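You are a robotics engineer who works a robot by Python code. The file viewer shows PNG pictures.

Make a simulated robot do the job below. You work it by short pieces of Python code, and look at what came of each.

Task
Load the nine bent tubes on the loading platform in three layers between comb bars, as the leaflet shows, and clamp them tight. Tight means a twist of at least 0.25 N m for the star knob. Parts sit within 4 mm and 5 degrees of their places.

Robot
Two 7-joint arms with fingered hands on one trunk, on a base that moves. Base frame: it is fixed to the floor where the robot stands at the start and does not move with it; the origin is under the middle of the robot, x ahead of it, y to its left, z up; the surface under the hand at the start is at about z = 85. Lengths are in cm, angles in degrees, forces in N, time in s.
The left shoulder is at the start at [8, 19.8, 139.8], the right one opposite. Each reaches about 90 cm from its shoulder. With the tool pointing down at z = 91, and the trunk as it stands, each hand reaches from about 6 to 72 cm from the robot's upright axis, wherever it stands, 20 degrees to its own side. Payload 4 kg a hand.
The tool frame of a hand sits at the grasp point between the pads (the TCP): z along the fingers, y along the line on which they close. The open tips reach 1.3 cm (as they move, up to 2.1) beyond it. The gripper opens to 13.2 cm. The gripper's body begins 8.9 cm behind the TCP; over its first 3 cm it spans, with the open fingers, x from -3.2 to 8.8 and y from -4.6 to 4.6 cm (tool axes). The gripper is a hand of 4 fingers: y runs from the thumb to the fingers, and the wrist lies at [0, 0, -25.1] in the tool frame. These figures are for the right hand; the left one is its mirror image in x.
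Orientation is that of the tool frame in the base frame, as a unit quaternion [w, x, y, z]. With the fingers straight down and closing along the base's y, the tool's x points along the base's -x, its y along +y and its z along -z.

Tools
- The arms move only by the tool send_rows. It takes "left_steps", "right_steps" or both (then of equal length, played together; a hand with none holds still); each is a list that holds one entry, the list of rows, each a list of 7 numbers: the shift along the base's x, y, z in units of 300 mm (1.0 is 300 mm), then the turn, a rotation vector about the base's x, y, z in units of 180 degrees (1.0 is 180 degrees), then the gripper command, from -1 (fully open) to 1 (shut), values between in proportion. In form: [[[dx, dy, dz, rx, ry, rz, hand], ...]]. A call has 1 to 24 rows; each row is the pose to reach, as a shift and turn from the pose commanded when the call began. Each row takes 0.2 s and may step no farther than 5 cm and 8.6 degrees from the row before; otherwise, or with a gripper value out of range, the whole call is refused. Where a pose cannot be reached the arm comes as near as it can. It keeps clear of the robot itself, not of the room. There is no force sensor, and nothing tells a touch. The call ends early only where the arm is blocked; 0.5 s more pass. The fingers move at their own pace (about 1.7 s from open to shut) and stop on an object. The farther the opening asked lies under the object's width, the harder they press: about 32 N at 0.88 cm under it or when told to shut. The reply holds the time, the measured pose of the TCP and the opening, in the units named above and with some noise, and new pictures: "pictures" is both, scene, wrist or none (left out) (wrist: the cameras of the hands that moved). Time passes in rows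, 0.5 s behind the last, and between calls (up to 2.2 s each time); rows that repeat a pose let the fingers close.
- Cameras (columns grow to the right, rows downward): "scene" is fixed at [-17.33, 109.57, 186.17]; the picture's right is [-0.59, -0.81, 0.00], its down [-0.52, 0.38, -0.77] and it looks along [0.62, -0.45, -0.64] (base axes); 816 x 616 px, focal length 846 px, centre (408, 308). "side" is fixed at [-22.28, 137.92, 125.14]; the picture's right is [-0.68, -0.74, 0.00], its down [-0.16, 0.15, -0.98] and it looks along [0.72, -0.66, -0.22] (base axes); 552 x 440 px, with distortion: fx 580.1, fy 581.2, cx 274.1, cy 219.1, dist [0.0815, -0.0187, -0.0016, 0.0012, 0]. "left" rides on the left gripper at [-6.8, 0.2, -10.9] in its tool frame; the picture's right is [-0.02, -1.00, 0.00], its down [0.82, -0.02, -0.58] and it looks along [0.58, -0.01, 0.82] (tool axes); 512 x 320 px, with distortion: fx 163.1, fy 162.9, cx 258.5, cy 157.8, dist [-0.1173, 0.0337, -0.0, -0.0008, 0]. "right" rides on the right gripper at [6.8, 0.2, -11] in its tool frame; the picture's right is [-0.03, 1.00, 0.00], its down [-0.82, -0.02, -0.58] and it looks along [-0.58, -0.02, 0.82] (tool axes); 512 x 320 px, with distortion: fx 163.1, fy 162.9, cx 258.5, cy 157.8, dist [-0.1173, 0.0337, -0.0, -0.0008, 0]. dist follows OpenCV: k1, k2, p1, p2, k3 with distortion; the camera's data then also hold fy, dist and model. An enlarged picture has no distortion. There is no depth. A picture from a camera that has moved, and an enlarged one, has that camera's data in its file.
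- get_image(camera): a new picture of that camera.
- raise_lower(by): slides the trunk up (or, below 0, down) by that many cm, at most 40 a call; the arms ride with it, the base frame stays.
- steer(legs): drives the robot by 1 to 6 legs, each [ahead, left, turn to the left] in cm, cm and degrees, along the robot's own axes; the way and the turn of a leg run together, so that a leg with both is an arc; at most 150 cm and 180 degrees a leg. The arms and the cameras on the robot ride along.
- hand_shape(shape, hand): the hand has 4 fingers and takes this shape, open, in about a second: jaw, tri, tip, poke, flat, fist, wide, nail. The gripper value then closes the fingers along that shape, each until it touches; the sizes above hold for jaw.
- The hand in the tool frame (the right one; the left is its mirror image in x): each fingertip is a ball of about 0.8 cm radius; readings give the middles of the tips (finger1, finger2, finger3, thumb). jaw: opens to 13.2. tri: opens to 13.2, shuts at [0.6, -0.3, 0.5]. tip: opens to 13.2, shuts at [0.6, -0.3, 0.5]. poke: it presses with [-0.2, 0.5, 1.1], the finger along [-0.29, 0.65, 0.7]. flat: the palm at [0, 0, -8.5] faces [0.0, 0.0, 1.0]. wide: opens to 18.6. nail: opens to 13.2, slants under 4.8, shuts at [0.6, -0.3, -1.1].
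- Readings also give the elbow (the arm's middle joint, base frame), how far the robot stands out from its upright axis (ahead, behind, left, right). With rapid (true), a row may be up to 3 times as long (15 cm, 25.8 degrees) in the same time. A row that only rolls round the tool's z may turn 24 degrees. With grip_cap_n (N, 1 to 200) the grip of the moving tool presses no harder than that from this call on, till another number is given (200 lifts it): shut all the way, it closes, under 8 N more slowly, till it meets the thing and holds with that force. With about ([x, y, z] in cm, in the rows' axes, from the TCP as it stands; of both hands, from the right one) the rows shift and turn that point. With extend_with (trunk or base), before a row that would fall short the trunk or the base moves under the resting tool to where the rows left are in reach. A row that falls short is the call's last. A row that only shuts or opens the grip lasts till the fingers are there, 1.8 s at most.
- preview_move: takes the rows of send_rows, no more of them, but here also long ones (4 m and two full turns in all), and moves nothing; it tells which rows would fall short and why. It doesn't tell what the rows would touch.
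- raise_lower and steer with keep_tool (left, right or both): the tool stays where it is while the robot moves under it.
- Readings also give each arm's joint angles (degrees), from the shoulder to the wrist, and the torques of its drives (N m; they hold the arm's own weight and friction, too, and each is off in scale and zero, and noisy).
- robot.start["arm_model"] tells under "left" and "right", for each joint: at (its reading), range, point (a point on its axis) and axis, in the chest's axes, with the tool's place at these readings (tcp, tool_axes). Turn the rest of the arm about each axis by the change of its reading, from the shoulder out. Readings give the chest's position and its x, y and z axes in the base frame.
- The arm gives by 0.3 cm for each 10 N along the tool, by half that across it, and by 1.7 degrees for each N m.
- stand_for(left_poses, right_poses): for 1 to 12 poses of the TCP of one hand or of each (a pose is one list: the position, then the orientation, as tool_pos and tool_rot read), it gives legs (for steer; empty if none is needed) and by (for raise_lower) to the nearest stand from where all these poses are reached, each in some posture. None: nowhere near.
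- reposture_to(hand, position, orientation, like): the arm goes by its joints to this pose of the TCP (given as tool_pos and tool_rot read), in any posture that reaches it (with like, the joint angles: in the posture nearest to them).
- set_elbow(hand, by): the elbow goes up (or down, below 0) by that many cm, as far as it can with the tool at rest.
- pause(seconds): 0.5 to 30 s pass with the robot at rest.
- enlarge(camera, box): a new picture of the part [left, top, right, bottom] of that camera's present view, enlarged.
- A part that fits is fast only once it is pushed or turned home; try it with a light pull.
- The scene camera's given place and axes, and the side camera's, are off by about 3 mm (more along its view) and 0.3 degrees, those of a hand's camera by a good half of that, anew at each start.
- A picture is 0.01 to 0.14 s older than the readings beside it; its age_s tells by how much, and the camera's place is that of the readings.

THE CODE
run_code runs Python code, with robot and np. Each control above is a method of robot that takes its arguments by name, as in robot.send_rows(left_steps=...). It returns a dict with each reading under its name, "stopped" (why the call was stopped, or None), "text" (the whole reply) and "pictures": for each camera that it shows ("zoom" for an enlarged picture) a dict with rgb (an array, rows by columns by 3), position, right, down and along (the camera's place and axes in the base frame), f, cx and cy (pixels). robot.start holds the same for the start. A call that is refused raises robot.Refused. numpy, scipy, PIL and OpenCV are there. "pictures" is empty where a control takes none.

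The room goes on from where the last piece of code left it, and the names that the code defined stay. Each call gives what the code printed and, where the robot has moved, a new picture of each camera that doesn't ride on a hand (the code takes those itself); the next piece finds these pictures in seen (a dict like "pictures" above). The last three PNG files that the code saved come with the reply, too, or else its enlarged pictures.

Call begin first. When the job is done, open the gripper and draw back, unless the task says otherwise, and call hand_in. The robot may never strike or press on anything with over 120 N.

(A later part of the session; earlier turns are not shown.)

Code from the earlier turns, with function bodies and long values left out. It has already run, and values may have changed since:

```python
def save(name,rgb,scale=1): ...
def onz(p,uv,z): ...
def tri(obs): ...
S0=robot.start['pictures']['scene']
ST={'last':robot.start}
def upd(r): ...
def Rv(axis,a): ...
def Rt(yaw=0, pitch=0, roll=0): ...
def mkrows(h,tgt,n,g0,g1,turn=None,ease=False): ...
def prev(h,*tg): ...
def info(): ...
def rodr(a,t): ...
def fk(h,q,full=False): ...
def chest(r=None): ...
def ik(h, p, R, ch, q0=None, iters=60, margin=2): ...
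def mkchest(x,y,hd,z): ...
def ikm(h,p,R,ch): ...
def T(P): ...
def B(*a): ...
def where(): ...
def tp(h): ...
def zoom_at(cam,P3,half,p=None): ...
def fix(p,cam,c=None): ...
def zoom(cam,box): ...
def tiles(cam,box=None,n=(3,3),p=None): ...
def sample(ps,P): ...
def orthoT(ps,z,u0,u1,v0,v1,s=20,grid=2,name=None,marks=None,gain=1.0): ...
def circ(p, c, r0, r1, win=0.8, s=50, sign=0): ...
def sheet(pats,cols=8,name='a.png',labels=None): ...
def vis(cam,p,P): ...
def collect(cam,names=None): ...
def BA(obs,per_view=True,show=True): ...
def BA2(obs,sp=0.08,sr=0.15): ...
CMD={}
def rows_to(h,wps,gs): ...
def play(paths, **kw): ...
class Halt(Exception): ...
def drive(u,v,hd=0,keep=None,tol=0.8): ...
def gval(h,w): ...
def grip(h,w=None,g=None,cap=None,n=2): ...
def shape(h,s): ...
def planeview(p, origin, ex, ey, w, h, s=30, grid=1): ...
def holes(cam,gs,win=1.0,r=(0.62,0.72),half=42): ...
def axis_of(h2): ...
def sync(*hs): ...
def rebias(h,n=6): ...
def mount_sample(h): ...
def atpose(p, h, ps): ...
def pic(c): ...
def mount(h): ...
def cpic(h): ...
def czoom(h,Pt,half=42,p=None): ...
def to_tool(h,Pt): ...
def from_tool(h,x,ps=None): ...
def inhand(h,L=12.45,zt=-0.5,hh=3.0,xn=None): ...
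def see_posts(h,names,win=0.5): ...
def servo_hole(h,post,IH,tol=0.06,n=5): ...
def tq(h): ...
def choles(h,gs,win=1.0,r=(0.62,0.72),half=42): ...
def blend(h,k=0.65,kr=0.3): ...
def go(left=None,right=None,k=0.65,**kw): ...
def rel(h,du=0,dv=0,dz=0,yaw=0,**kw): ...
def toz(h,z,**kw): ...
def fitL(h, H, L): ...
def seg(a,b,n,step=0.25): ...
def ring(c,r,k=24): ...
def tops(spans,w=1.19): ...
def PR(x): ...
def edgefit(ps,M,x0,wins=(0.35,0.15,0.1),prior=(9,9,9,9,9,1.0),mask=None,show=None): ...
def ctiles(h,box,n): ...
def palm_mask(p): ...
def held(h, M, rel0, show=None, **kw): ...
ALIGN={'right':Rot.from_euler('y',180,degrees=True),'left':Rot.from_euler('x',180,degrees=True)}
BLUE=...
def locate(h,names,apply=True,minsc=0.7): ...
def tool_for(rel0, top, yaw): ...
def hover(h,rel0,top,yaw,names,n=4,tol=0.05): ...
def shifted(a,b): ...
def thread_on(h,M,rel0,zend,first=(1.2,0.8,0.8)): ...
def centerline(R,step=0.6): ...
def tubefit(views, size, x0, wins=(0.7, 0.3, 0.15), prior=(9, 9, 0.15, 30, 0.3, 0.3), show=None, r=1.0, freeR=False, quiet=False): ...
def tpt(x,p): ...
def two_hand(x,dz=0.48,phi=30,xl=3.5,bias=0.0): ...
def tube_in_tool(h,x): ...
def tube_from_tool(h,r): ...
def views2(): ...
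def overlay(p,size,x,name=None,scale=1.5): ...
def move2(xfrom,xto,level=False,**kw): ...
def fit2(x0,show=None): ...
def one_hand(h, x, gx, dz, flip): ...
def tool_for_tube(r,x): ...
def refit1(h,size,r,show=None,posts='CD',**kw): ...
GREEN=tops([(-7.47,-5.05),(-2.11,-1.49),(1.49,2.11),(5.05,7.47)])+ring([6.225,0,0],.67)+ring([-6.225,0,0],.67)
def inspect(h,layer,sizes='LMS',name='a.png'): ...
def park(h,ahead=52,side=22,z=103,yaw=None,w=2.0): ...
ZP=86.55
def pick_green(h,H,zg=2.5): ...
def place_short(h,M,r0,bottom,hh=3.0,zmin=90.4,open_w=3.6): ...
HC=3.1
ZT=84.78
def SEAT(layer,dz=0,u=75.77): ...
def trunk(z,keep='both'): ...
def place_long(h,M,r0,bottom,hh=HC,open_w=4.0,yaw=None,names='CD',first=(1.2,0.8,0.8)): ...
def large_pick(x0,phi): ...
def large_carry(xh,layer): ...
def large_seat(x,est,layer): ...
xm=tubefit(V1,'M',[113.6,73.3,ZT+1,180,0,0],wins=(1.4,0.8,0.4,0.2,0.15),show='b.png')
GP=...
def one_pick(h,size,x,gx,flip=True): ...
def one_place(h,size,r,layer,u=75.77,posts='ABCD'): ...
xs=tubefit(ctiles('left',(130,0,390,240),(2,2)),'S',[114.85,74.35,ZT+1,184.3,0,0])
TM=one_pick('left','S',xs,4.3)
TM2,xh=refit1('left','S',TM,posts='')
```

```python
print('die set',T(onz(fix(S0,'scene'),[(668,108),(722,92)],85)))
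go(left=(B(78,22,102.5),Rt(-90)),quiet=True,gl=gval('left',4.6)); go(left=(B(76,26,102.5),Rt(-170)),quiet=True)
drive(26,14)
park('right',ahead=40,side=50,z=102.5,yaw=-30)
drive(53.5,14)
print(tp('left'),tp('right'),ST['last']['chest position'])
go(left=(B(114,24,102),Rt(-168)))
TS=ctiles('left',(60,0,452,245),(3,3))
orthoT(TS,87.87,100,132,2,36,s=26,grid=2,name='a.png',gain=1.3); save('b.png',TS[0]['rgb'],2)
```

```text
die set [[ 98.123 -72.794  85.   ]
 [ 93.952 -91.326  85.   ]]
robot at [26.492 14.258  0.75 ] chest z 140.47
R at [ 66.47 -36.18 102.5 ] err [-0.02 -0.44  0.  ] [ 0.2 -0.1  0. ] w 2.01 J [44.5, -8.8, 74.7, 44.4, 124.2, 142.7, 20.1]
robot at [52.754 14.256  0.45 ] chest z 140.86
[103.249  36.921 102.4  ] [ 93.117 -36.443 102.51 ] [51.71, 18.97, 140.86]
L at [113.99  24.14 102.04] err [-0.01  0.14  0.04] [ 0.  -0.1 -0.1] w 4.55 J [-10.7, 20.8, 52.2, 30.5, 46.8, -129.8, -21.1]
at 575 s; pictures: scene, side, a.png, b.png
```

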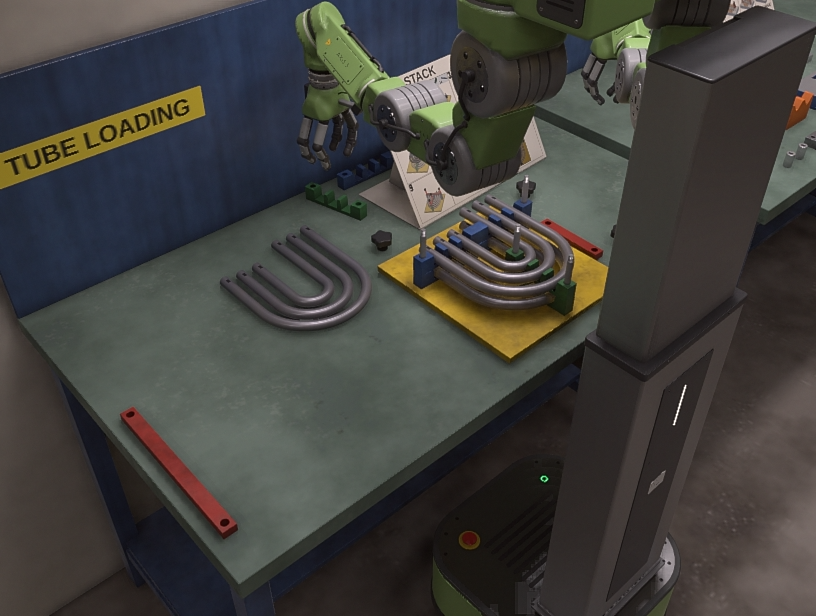

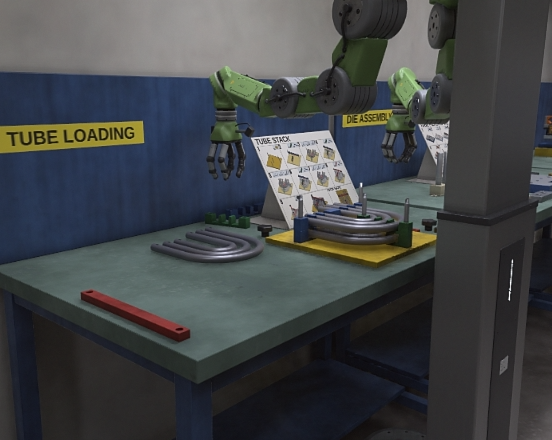

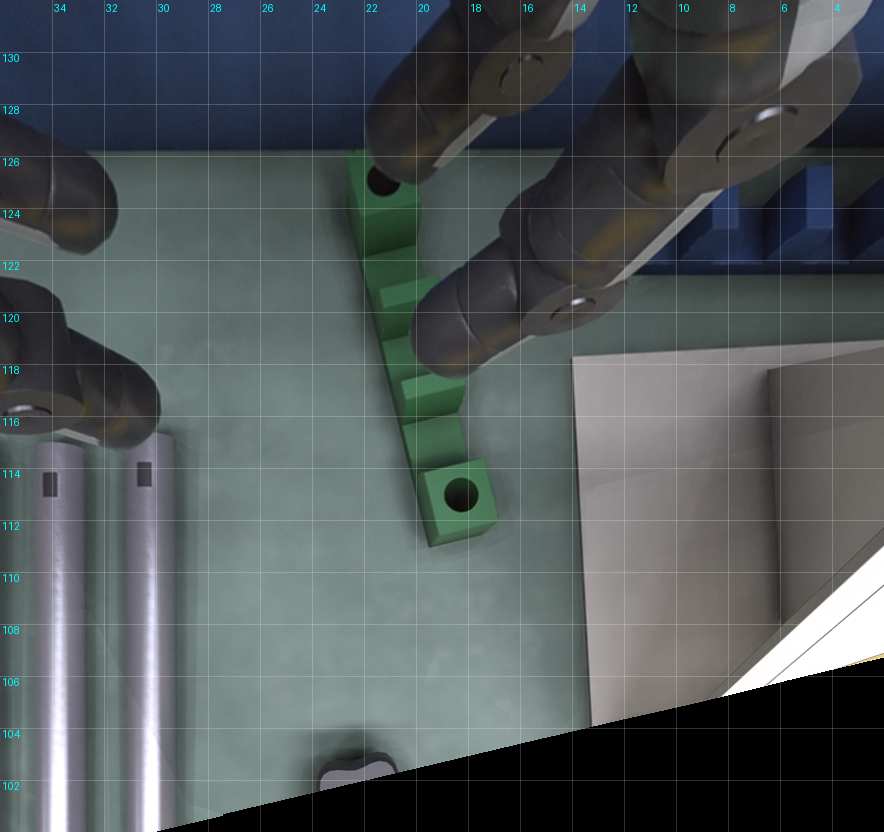

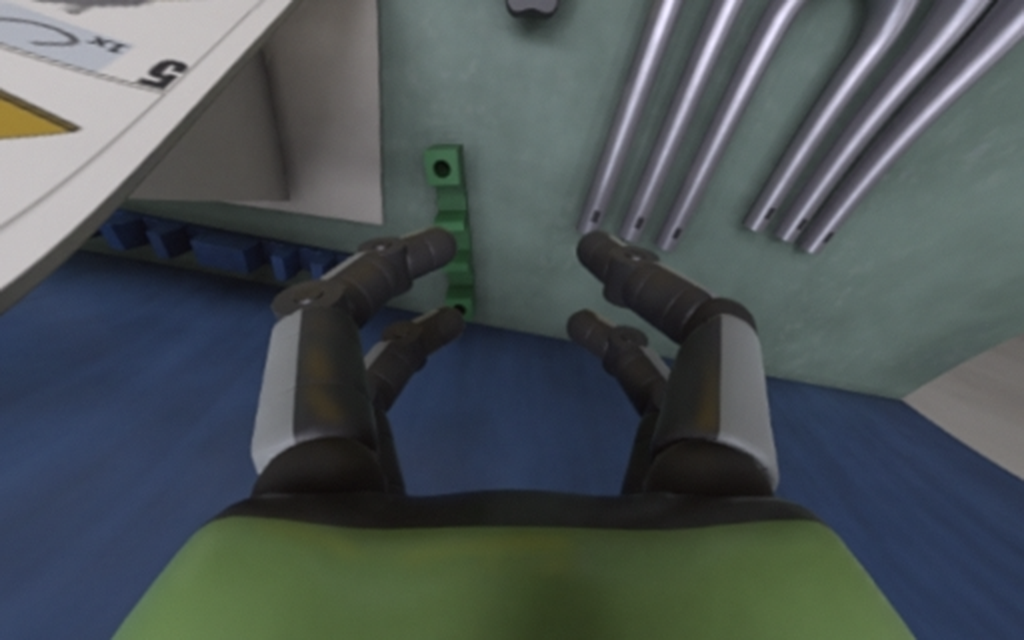

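```python
r=upd(robot.raise_lower(by=-5)); sync(); print(r['chest position'],tp('left'),tp('right'))
prev('left',(B(119,19.8,92),Rt(-166)),(B(119,19.8,87.3),Rt(-166)))
go(left=(B(117,20.5,96),Rt(-166)),step=1.5)
save('b.png',zoom_at('side',B(117,16,105),80)['rgb'],1.5)
HG=pick_green('left',np.array([[112.95,18.3,87.87],[125.05,21.3,87.87]]))
TS=ctiles('left',(0,60,256,245),(2,2))
orthoT(TS,87.87,110,132,-20,24,s=26,grid=2,name='c.png',gain=1.6);
```

```text
[51.61, 19.02, 135.86] [113.858  24.104  96.91 ] [ 93.147 -36.546  97.49 ]
every row is in reach
left fingertips at the last pose, as now bent (base frame): [[115.8, 28.0, 86.8], [119.2, 29.2, 86.8], [117.1, 35.0, 86.8], [113.7, 33.8, 86.7]]
L at [117.11  20.36  96.03] err [ 0.11 -0.14  0.03] [0.1 0.1 0.2] w 4.55 J [-13.6, 35.3, 37.4, 25.2, 41.7, -121.3, -21.1]
  circle [112.89  18.21  87.87] r 0.67 sc 1.35
  circle [125.11  21.15  87.87] r 0.66 sc 1.15
  circle [112.81  18.28  87.87] r 0.67 sc 1.40
  circle [124.99  21.23  87.87] r 0.67 sc 1.10
[118.861  19.742  87.959] 13.596430765190977
L at [118.86  19.73  87.67] err [ 0.   -0.01  0.21] [-0.1  0.1 -0. ] w 4.55 J [-13.8, 52.0, 9.9, 20.0, 30.2, -98.1, -33.2]
  held at [118.86  19.74  87.94  13.63  -0.87   0.01] q 0.76 n 156 tool [-0.01 -0.01 -0.34] [ 0.04  0.91 -0.04]
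[1.93] [[-1.82, 1.9, 0.53], [1.81, 1.8, 0.52], [1.76, -1.69, 0.51], [-1.73, -1.64, 0.49]]
  held at [118.77  19.63  92.17  14.03   0.51  -0.01] q 0.81 n 155 tool [-0.06  0.06 -0.57] [ 0.04 -0.44 -0.44]
at 584 s; pictures: scene, side, b.png, a.png, c.png
```

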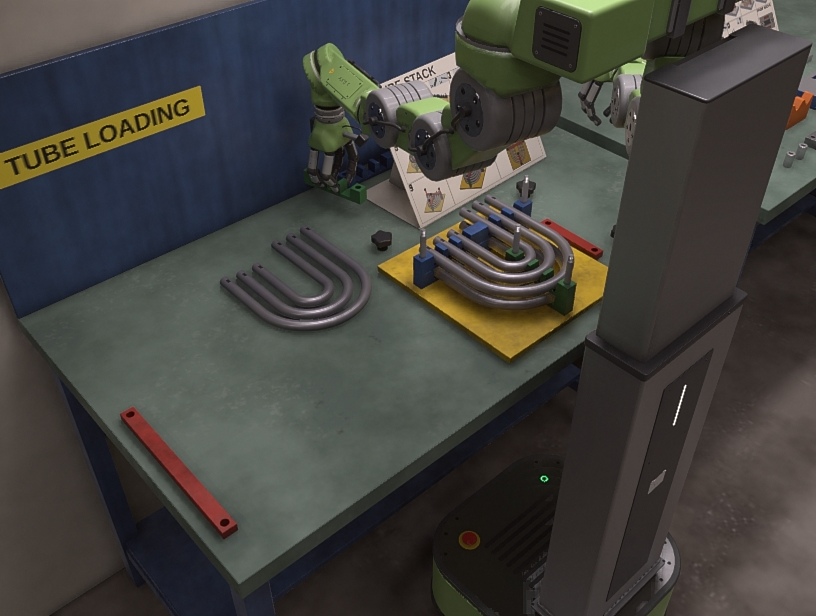

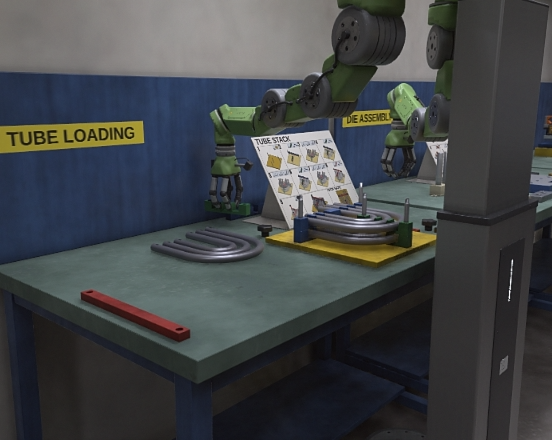

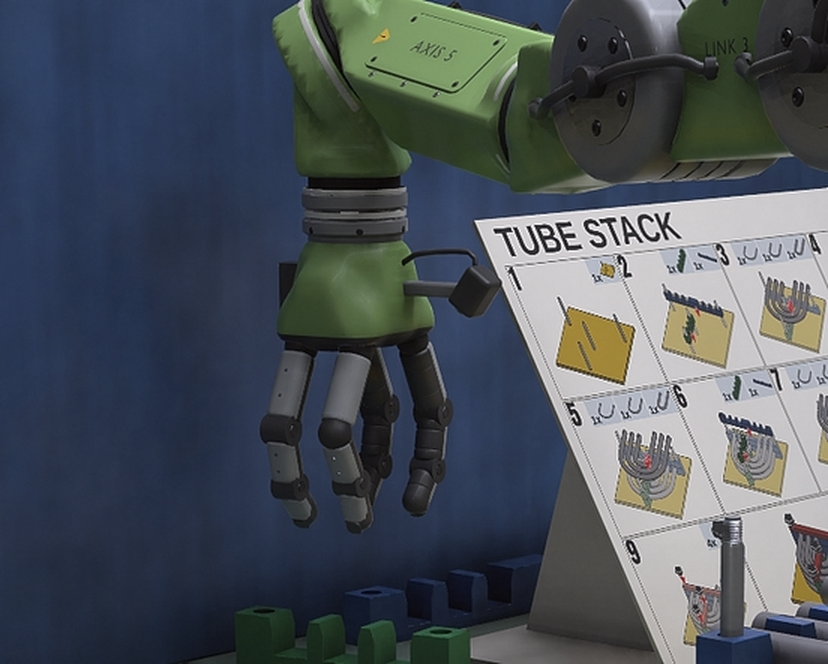

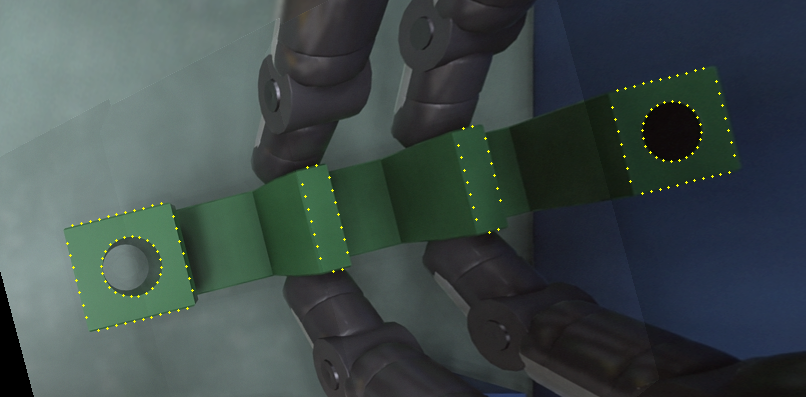

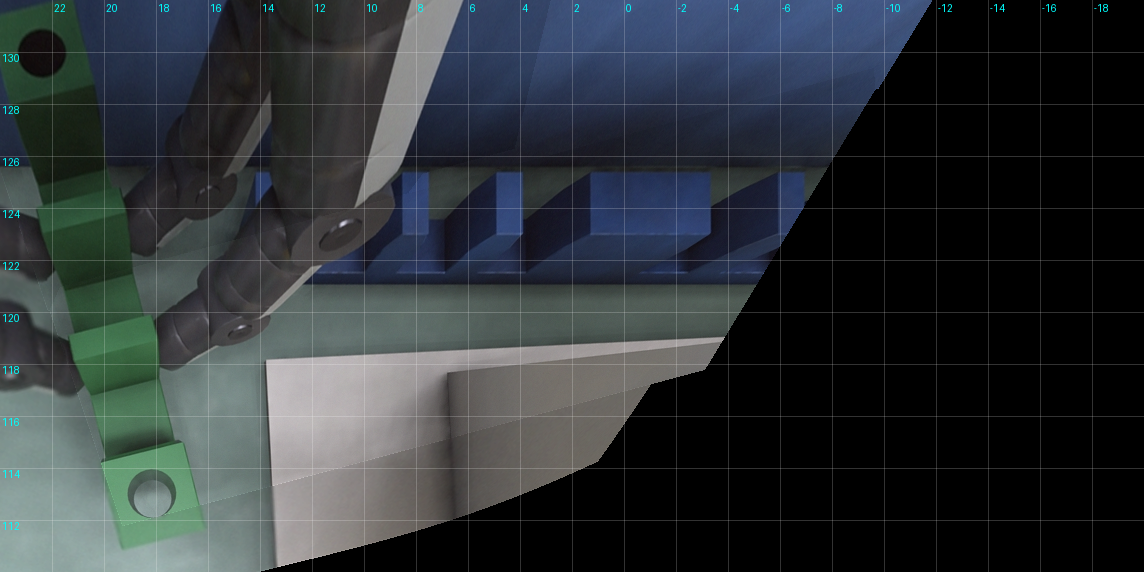

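```python
go(left=(B(112,26,96),Rt(-172)),step=2,quiet=True)
r=upd(robot.raise_lower(by=7)); sync(); print(r['chest position'],tp('left'),tp('right'))
go(left=(B(104,28,103.2),Rt(-180)),quiet=True)
drive(20,14)
park('right',ahead=52,side=30,z=103)
drive(20,4)
place_short('left',GREEN,HG,ZP+2*HC,hh=HC)
save('b.png',zoom_at('side',B(72,11.4,94),60)['rgb'],1.5)
```

```text
[51.65, 18.9, 142.61] [111.83   26.127 103.07 ] [ 93.089 -36.52  104.56 ]
robot at [20.475 13.597  0.85 ] chest z 142.48
robot at [19.911  3.905 -0.55 ] chest z 142.66
  locate ['C', 'D'] [-0.1   0.   -0.04  0.    0.01 -0.02] res 0.003
  held at [ 68.5   13.86 102.75   0.2   -1.36  -0.08] q 0.80 n 151 tool [-0.03  0.07 -0.42] [ 0.02  0.92 -0.55]
{'nt': array([-6.26,  0.13, -0.42]), 'nb': array([-6.26,  0.13,  2.68]), 'ft': array([ 6.2 ,  0.01, -0.5 ])} r [0.669 0.673 0.663] sc [0.99 0.69 1.63]
  post D [62.33 11.49 98.95] d [-0.07  0.08] r 0.403 sc 1.57
  off [-0.02  0.09 -0.85]
  post D [62.38 11.46 98.95] d [-0.02  0.05] r 0.398 sc 1.45
  off [-0.04  0.   -0.79]
  held at [ 68.69  11.47 101.56   0.14   0.01   0.04] q 0.79 n 150 tool [-0.04  0.07 -0.43] [ 0.08  0.82 -0.6 ]
  z 101.13 dz err -0.01 shift 0.01 0.13 tq [ 0.  -1.2  0.5  0.8 -0.1  0.1  0. ]
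  held at [ 68.68  11.47 100.8    0.12   0.47  -0.18] q 0.76 n 152 tool [-0.04  0.07 -0.48] [-0.14  0.35 -0.58]
  z 100.33 dz err -0.08 shift 0.06 0.59 tq [-0.2 -1.4  0.2  0.6 -0.1  0.2 -0. ]
  held at [68.69 11.47 99.94  0.14 -0.09 -0.01] q 0.75 n 150 tool [-0.03  0.07 -0.41] [ 0.03  0.91 -0.6 ]
  z 99.53 dz err -0.01 shift 0.01 0.05 tq [-0.3 -1.   0.2  0.5 -0.1  0.1  0. ]
  held at [68.63 11.47 97.    0.06  0.05 -0.21] q 0.68 n 149 tool [-0.09  0.06 -0.47] [-0.17  0.77 -0.52]
  z 96.53 dz err 0.07 shift 0.08 0.24 tq [-0.4 -1.4  0.2  0.6 -0.1  0.1 -0. ]
  held at [68.65 11.47 96.15  0.08  0.44  0.25] q 0.70 n 145 tool [-0.07  0.07 -0.52] [ 0.29  0.38 -0.54]
  z 95.63 dz err 0.08 shift 0.11 0.61 tq [-0.2 -1.6 -0.2  0.4 -0.2  0.2  0. ]
[3.51]
at 610 s; pictures: scene, side, a.png, b.png
```

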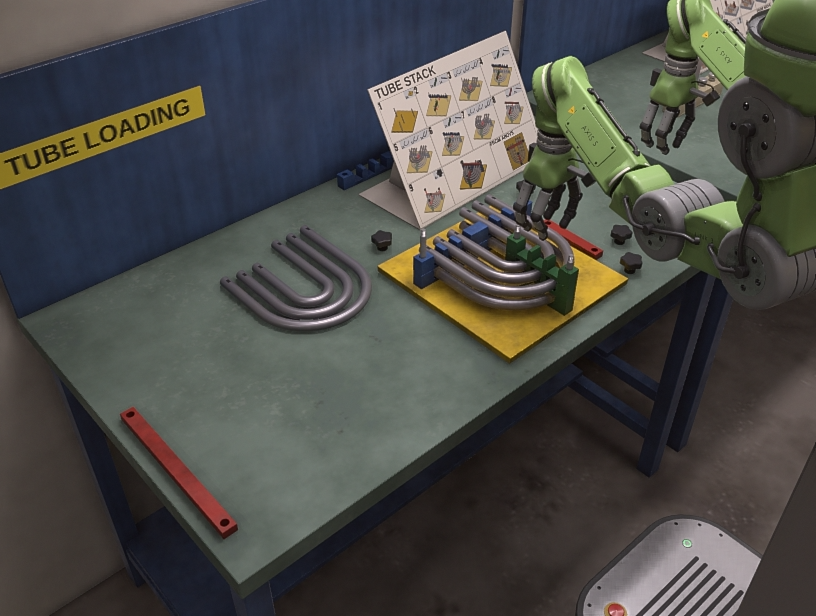

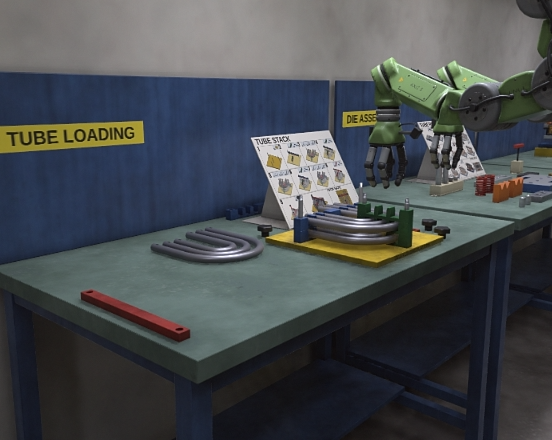

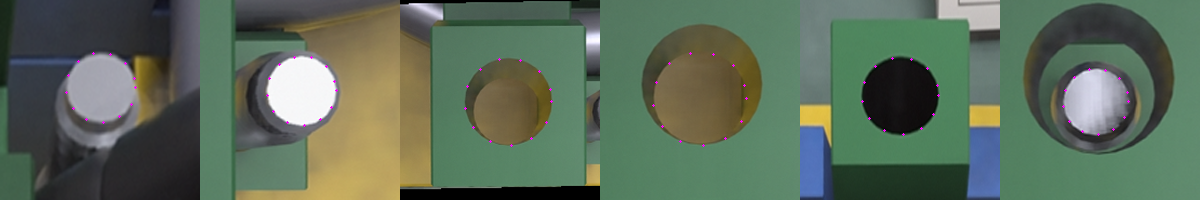

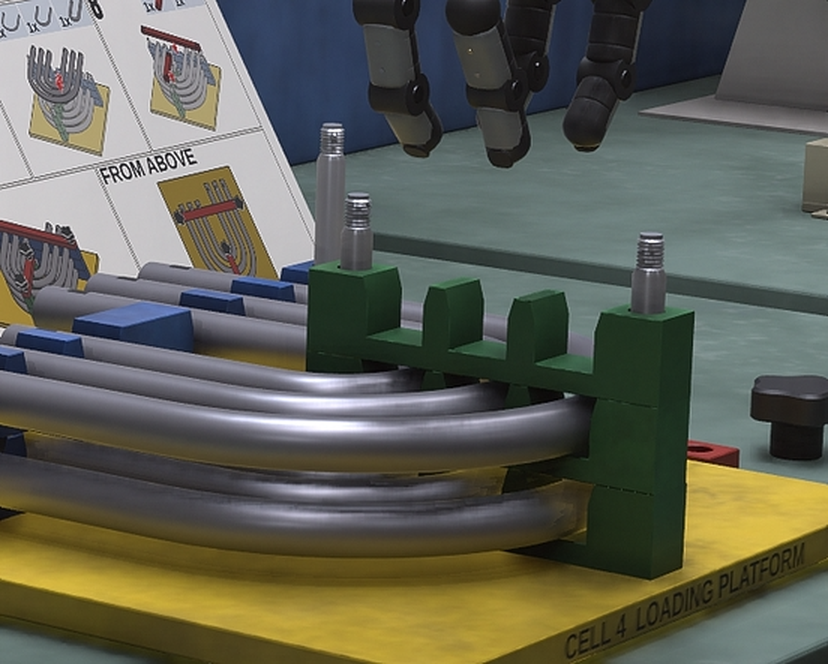

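```python
za=zoom('scene',[340,70,420,130]); zb=zoom('side',[225,120,285,168])
def corner_of(p):
    g=p['rgb'].astype(float); m=(g[...,0]>120)&(g[...,2]<g[...,0]+25); ys,xs=np.where(m); i=np.argmin(xs+0.6*ys); return xs[i],ys[i]
X,e=tri([(za,corner_of(za)),(zb,corner_of(zb))]); print('leaflet corner',T(X),e)
go(left=(B(72,28,103),Rt(-180)),quiet=True)
drive(20,11)
park('right',ahead=41,side=48,z=102.5,yaw=-30)
drive(54.5,11)
shape('left','wide'); print(grip('left',16.4,n=3))
go(left=(B(113,30,102),Rt(-180,5)),quiet=True)
r=upd(robot.raise_lower(by=134.5-ST['last']['chest position'][2])); sync(); print(r['chest position'],tp('left'),tp('right'))
prev('left',(B(122.4,18.6,92),Rt(-180,5)),(B(122.4,18.6,86.4),Rt(-180,5)),(B(119,48,86.4),Rt(-180,5)))
go(left=(B(120,23,94),Rt(-180,5)),step=1.5)
TS=ctiles('left',(60,40,330,245),(3,2))
orthoT(TS,87.88,110,132,-10,30,s=26,grid=2,name='a.png',gain=1.6)
save('b.png',zoom_at('side',B(119,18,102),90)['rgb'],1.5)
```

```text
leaflet corner [115.116  12.94  111.372] [array([3., 1.]), array([-1.8, -0.5])]
robot at [20.1   10.871 -0.55 ] chest z 142.16
R at [ 61.01 -37.54 102.22] err [-0.09 -0.41 -0.28] [ 0.2 -0.1  0.2] w 2.01 J [40.7, -8.9, 69.1, 49.9, 124.5, 142.4, 23.0]
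robot at [53.645 10.93  -0.55 ] chest z 142.24
[16.34]
[52.63, 16.62, 134.77] [113.263  29.973  94.41 ] [ 94.505 -37.437  94.56 ]
every row is in reach
left fingertips at the last pose, as now bent (base frame): [[112.7, 50.5, 86.7], [116.2, 50.9, 87.0], [114.4, 68.8, 86.9], [110.7, 68.4, 86.6]]
L at [119.91  23.03  93.73] err [-0.09  0.03 -0.27] [ 0.3 -0.2 -0.1] w 16.35 J [-7.5, 29.9, 38.7, 31.1, 37.8, -116.0, -43.4]
at 627 s; pictures: scene, side, a.png, b.png
```

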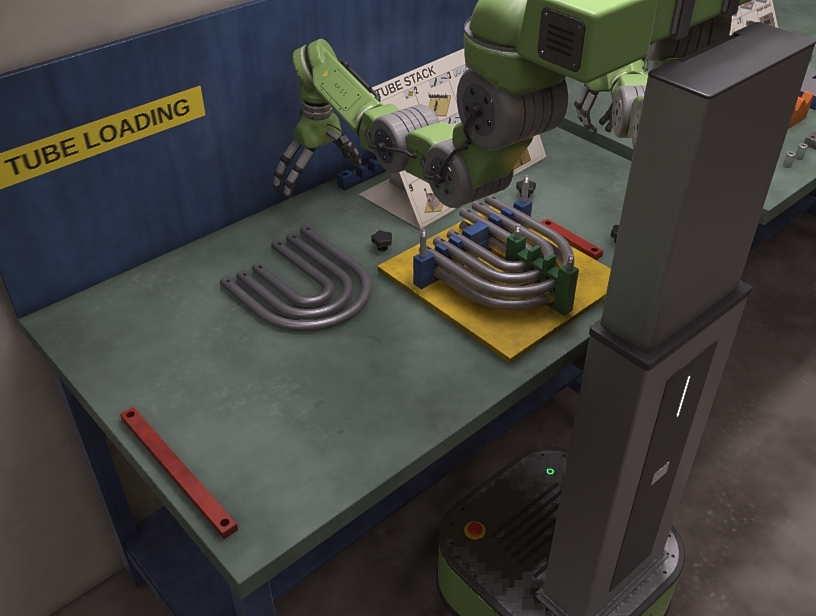

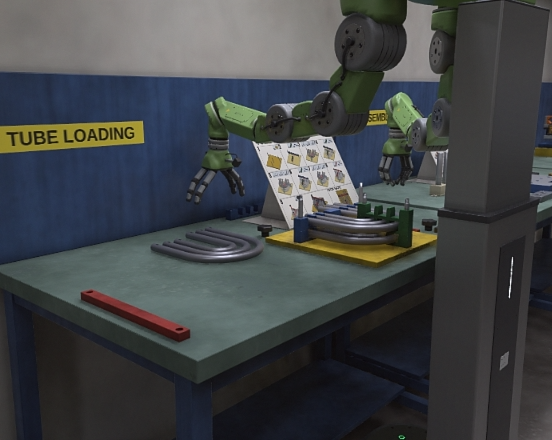

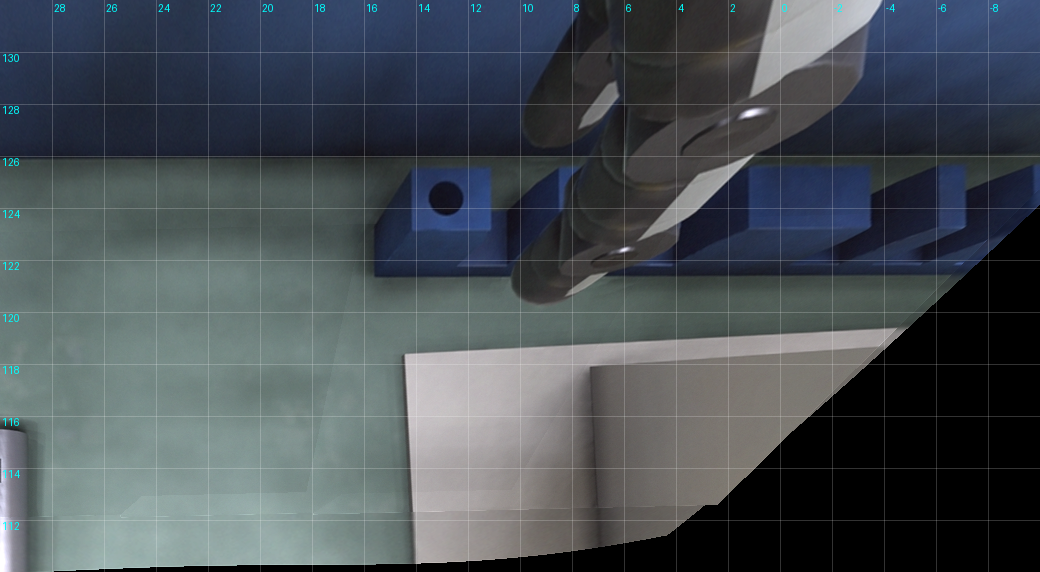

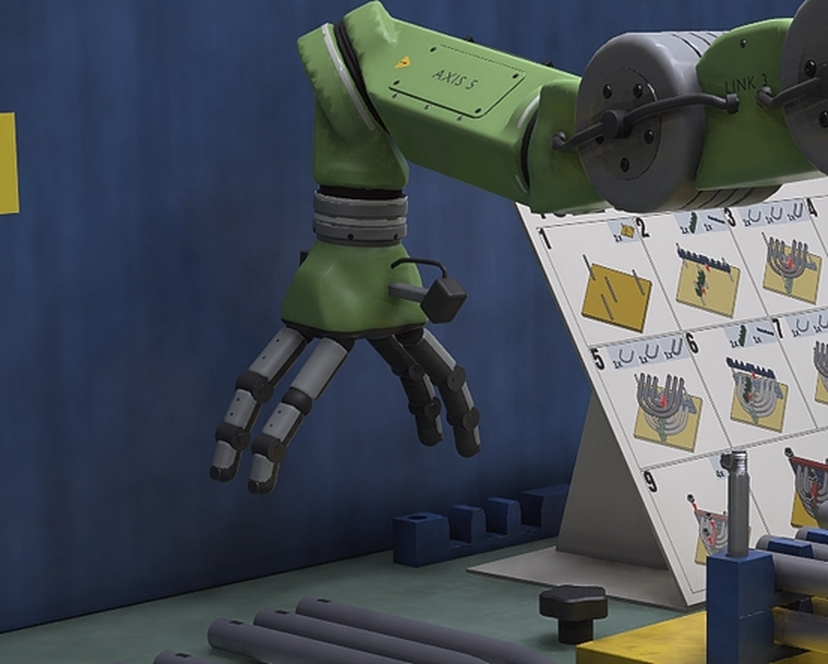

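```python
Hh,_=choles('left',[[124.35,12.85,87.88]],win=0.5); hole=Hh[0]
RH=Rt(-180,5,-2.5); tips=np.array(ST['last']['left_fingertips']); f2=tips[1]; print(tips)
def hook(u,v,hz): return (B(u,v,ZT+hz)-RH.apply(f2),RH)
go(left=hook(hole[0]-0.1,hole[1]-3.0,6.0),step=1.5)
print(np.round(T(CMD['left'][0]+CMD['left'][1].apply(tips)),2))
save('a.png',zoom_at('side',B(120,15,100),75)['rgb'],1.5)
tq0=tq('left')
go(left=hook(hole[0]-0.1,hole[1]-3.0,4.0),step=0.7); print(tq('left')-tq0)
save('b.png',zoom_at('side',B(123,12,89),30)['rgb'],1.5)
save('c.png',zoom_at('scene',B(123,12,89),60)['rgb'])
```

```text
circle [124.38  12.85  87.88] r 0.66 sc 1.12
[[-1.76  8.96 -0.48]
 [ 1.75  8.96 -0.42]
 [ 1.81 -8.98 -0.49]
 [-1.88 -8.88 -0.53]]
L at [122.78  18.68  89.8 ] err [ 0.17 -0.1  -0.02] [ 0.1 -0.   0.1] w 16.35 J [-10.0, 45.9, 19.5, 23.1, 32.3, -99.8, -48.8]
[[120.9    9.78  90.52]
 [124.4    9.78  90.76]
 [124.51  27.71  90.07]
 [120.83  27.61  89.79]]
L at [122.51  18.77  87.79] err [-0.1  -0.01 -0.03] [ 0.1 -0.2  0.1] w 16.35 J [-10.0, 47.4, 15.8, 22.4, 30.6, -95.8, -50.6]
[ 0.51  1.02 -0.77 -0.46 -0.11  0.13  0.03]
at 631 s; pictures: scene, side, a.png, b.png, c.png
```

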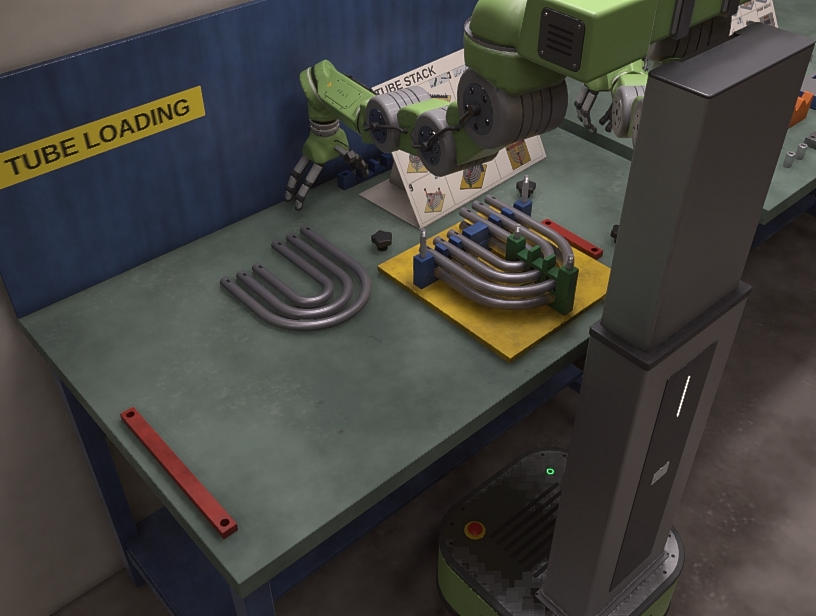

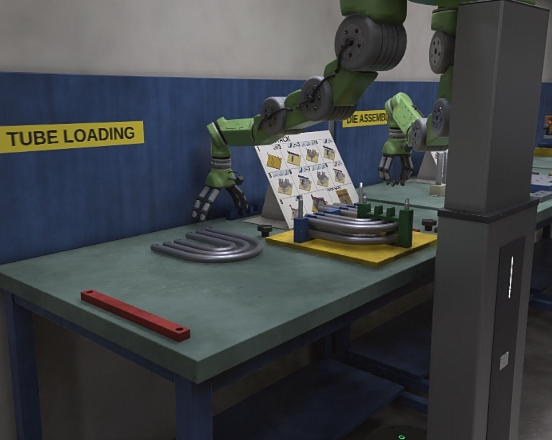

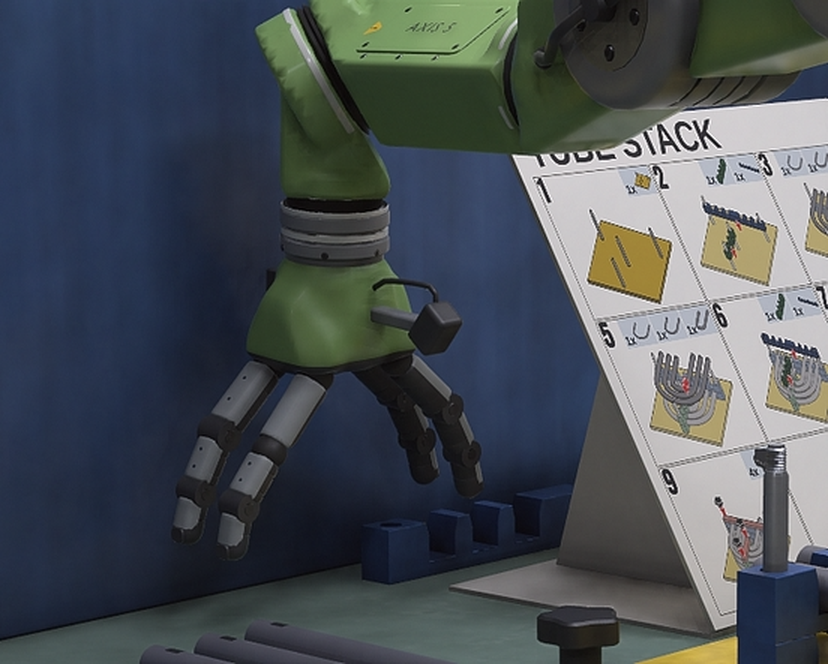

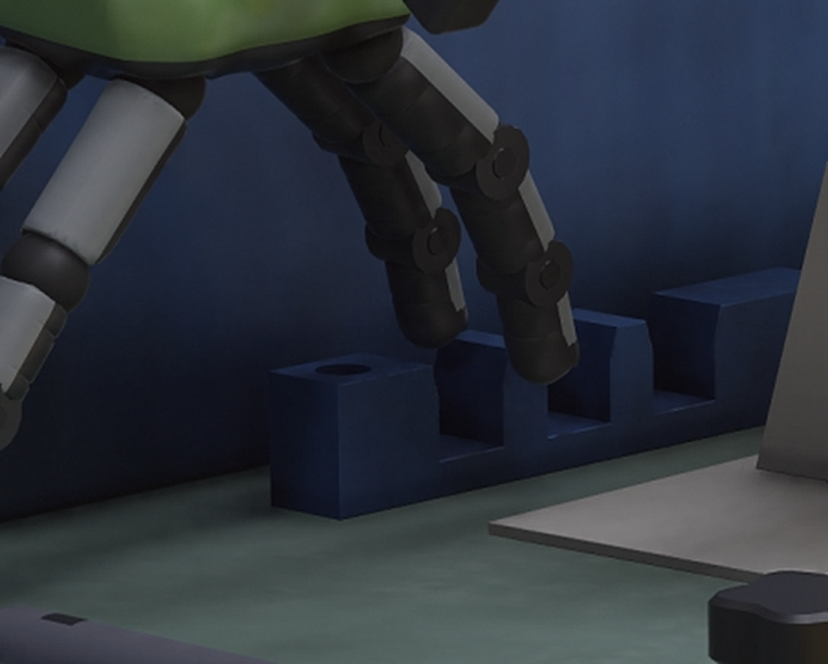

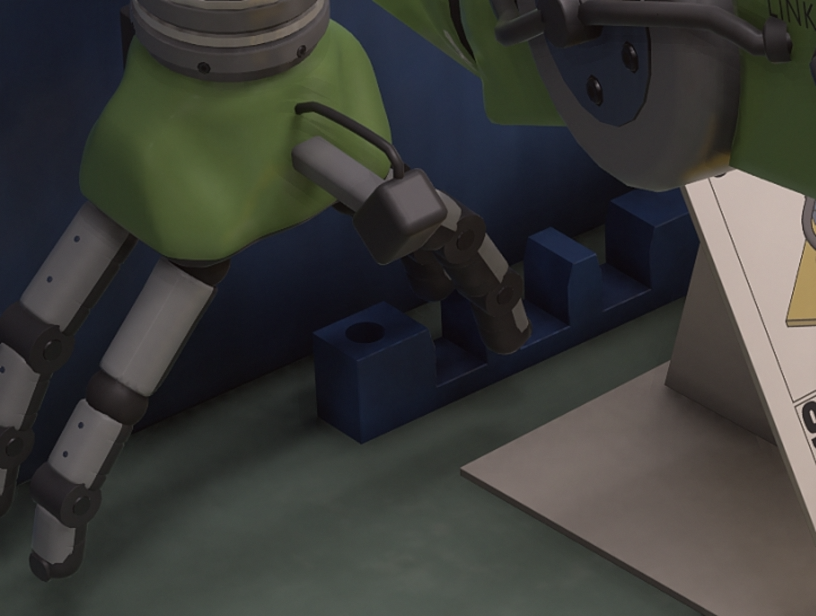

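```python
tq0=tq('left')
go(left=hook(hole[0]-0.1,hole[1]-3.0,2.1),step=0.5); print(tq('left')-tq0,ST['last']['left_fingertips'])
save('a.png',zoom_at('side',B(123,12,89),30)['rgb'],1.5)
rel('left',-0.7,9,0,step=0.7,k=0); print(tq('left')-tq0,ST['last']['left_fingertips'])
save('b.png',zoom_at('side',B(123,19,89),40)['rgb'],1.5)
TS=ctiles('left',(30,40,300,245),(3,2))
orthoT(TS,87.88,112,132,-10,32,s=24,grid=2,name='c.png',gain=1.6);
```

```text
L at [122.64  18.85  86.03] err [0.02 0.07 0.11] [ 0.1 -0.2  0.1] w 16.35 J [-10.0, 51.3, 9.6, 20.6, 28.4, -90.5, -52.9]
[-0.85 -0.52  0.14  0.26  0.13 -0.12  0.05] [[-1.76, 8.96, -0.48], [1.75, 8.96, -0.42], [1.81, -8.98, -0.49], [-1.88, -8.88, -0.53]]
L at [121.82  27.75  86.14] err [-0.1  -0.07  0.15] [-0.2 -0.1  0.1] w 16.42 J [-1.2, 40.3, 20.1, 26.2, 32.1, -97.5, -58.7]
[-0.07 -2.07  0.19  0.34  0.08 -0.27  0.06] [[-1.76, 8.96, -0.48], [1.76, 8.98, -0.65], [1.81, -8.98, -0.49], [-1.88, -8.88, -0.53]]
at 636 s; pictures: scene, side, a.png, b.png, c.png
```

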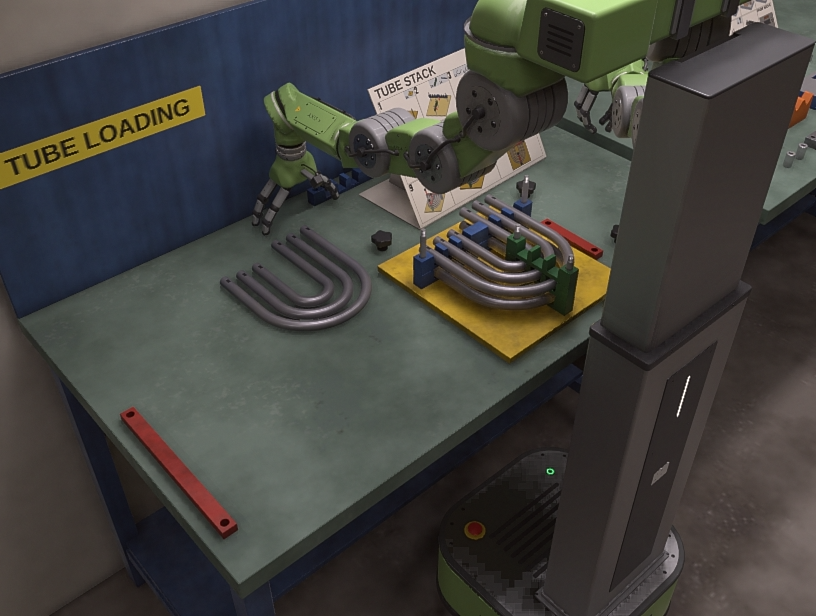

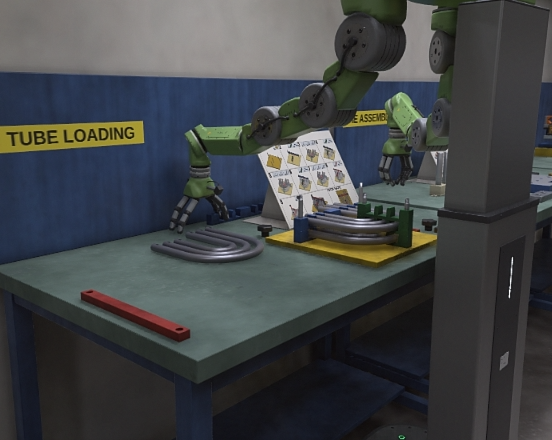

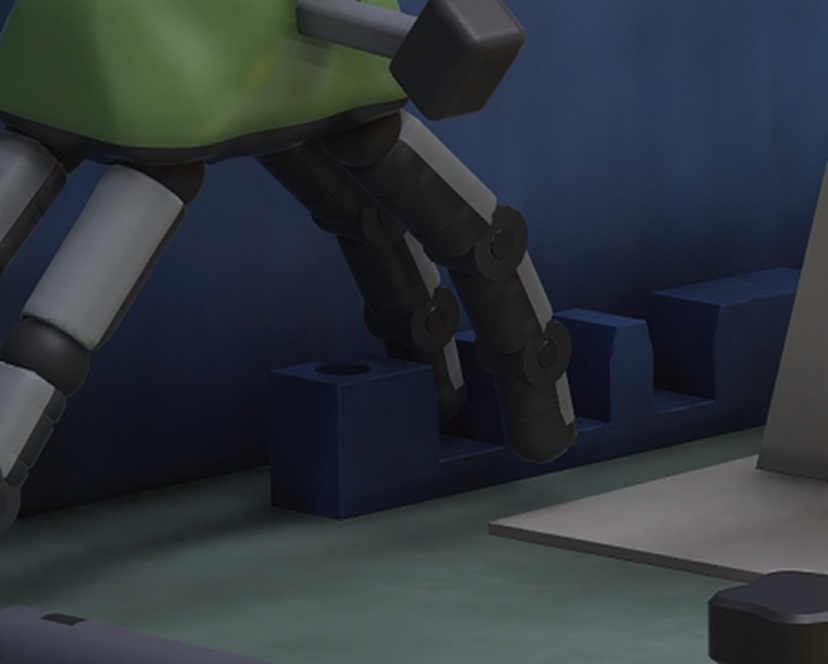

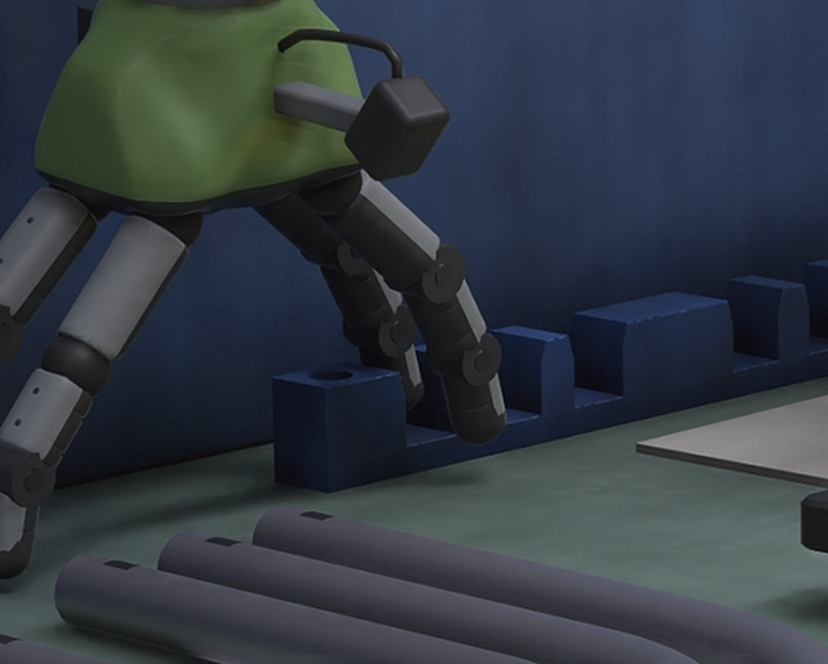

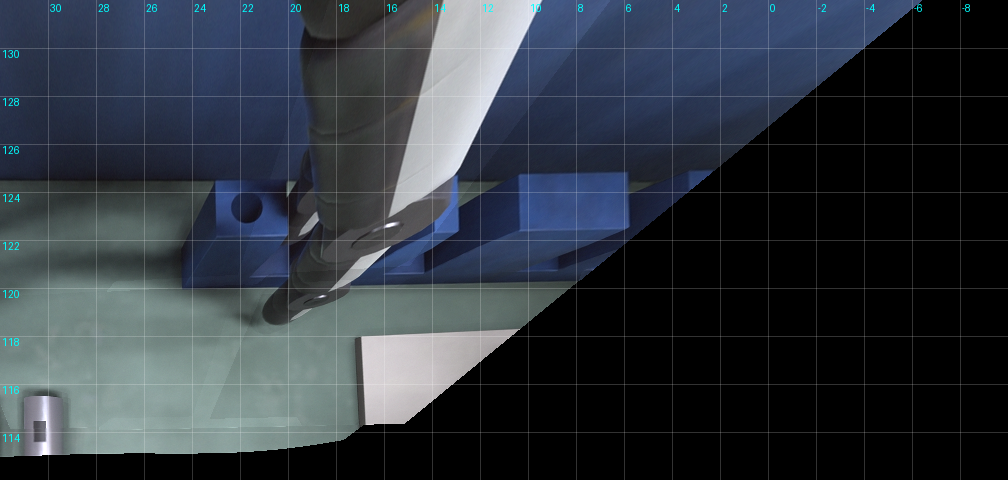

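```python
p0=CMD['left'][0]
r=prev('left',(p0+B(-2.4,20,0),CMD['left'][1]),(p0+B(-4.8,31,0),CMD['left'][1]))
rel('left',-2.4,20,0,step=1.0,k=0)
if 'every row' in r['text']: rel('left',-2.4,11,0,step=1.0,k=0)
rel('left',0,-0.15,0,k=0,quiet=True)
rel('left',0,0,3,step=0.7,quiet=True); rel('left',-3,-8,7,quiet=True)
TS=ctiles('left',(30,0,480,245),(3,2))
orthoT(TS,87.88,106,132,14,64,s=22,grid=2,name='c.png',gain=1.4);
```

```text
every row is in reach
left fingertips at the last pose, as now bent (base frame): [[109.7, 61.2, 86.6], [113.3, 61.6, 87.1], [111.6, 79.5, 86.1], [107.9, 79.1, 85.8]]
L at [119.54  47.85  86.12] err [0.01 0.03 0.13] [-0.2 -0.1  0.1] w 16.34 J [18.8, 42.4, 17.6, 26.1, 34.3, -98.6, -78.4]
L at [117.08  58.99  86.16] err [-0.05  0.16  0.17] [-0.2 -0.1  0.1] w 16.41 J [29.6, 60.5, -0.4, 18.1, 31.2, -89.3, -93.8]
at 650 s; pictures: scene, side, c.png
```

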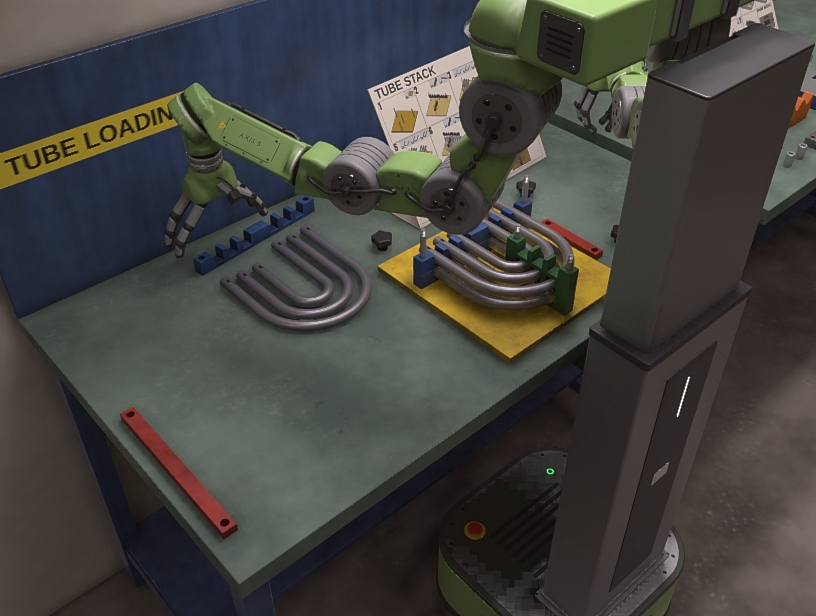

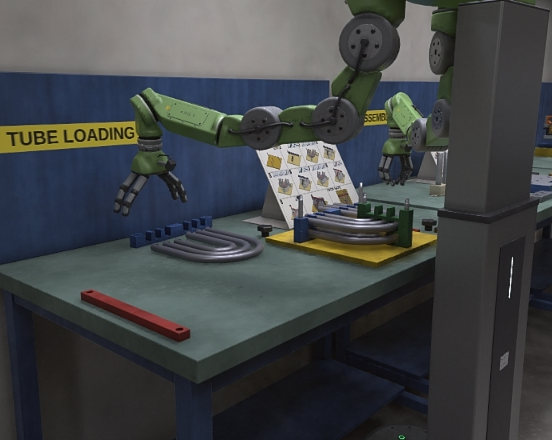

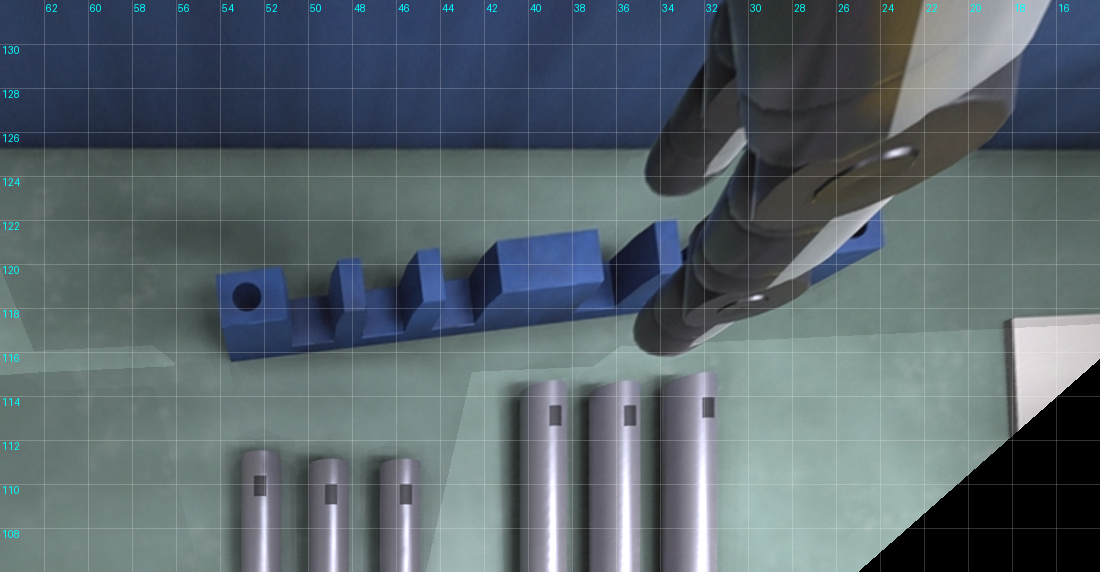

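```python
shape('left','jaw')
go(left=(B(113,42,97),Rt(-130)),gl=gval('left',4.0),quiet=True)
go(left=(B(119.5,31.5,96.5),Rt(-83)),quiet=True)
H,pats=choles('left',[[121.9,25.25,87.87],[118.55,52.8,87.87]]); H=fitL('left',H,27.74); c,a,L=axis_of(H); print(c,a)
tgt=(B(c[0],c[1],ZT+2.8),Rt(-180+a))
go(left=(tgt[0]+[0,0,5],tgt[1]),step=2,quiet=True)
go(left=tgt,step=1.2)
HB=held('left',BLUE,(np.array([0,0,-0.3]),ALIGN['left']))
if np.abs(HB[0][:2]).max()>0.35: raise Halt('off')
print(grip('left',g=1,cap=25), ST['last']['left_fingertips'])
rel('left',du=-0.3,dz=4,step=1.0,quiet=True)
HB=held('left',BLUE,HB,prior=(9,9,9,9,9,9))
go(left=(B(111,40,96),Rt(-90)),quiet=True)
r=upd(robot.raise_lower(by=8)); sync(); print(r['chest position'],tp('left'),tp('right'))
toz('left',103.4,quiet=True)
drive(26,11)
park('right',ahead=53,side=30)
drive(26,3)
HB=place_long('left',BLUE,HB,ZP+2*HC)
```

```text
circle [121.91  25.38  87.87] r 0.66 sc 1.36
  circle [118.47  52.87  87.87] r 0.65 sc 1.18
[120.188  39.143  87.842] 97.13336559779852
L at [120.02  39.25  87.58] err [-0.17  0.11  0.  ] [ 0.1 -0.2  0.2] w 3.99 J [8.9, 40.8, 29.0, 16.9, 32.8, -104.4, 31.9]
  held at [120.18  39.08  87.98  96.83   0.03   0.01] q 0.99 n 218 tool [-0.14  0.09 -0.4 ] [ 0.08 -0.04  0.35]
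[2.06] [[-1.83, 1.73, 0.59], [1.79, 1.68, 0.38], [1.83, -1.54, 0.39], [-1.88, -1.6, 0.41]]
  held at [119.78  39.02  92.09  97.37  -0.03   0.08] q 0.99 n 214 tool [-0.13 -0.01 -0.46] [ 0.2   0.   -0.15]
[52.7, 16.53, 141.04] [111.061  40.045 103.97 ] [ 94.593 -37.355 102.51 ]
robot at [25.998 11.151 -0.65 ] chest z 141.03
robot at [26.059  3.075 -0.95 ] chest z 141.07
  held at [ 81.98  11.64 102.98  90.1    0.08  -0.24] q 0.92 n 214 tool [-0.14  0.   -0.47] [-0.05 -0.03 -0.17]
  locate ['A', 'C', 'D'] [ 0.06  0.16 -0.   -0.03  0.07 -0.02] res 0.013
  locate ['C', 'D'] [ 0.12 -0.03 -0.09 -0.   -0.05  0.02] res 0.004
  left over [ 0.07 -0.04 -0.18] [-0.05 -0.11  0.02]
  locate ['C', 'D'] [ 0.04 -0.07  0.11 -0.    0.11  0.03] res 0.013
  left over [ 0.04 -0.07  0.11] [-0.02  0.11  0.03]
  locate ['C', 'D'] [ 0.06  0.    0.03 -0.    0.05 -0.03] res 0.007
  left over [0.06 0.   0.03] [-0.01  0.05 -0.03]
at 681 s; pictures: scene, side, a.png, b.png
```

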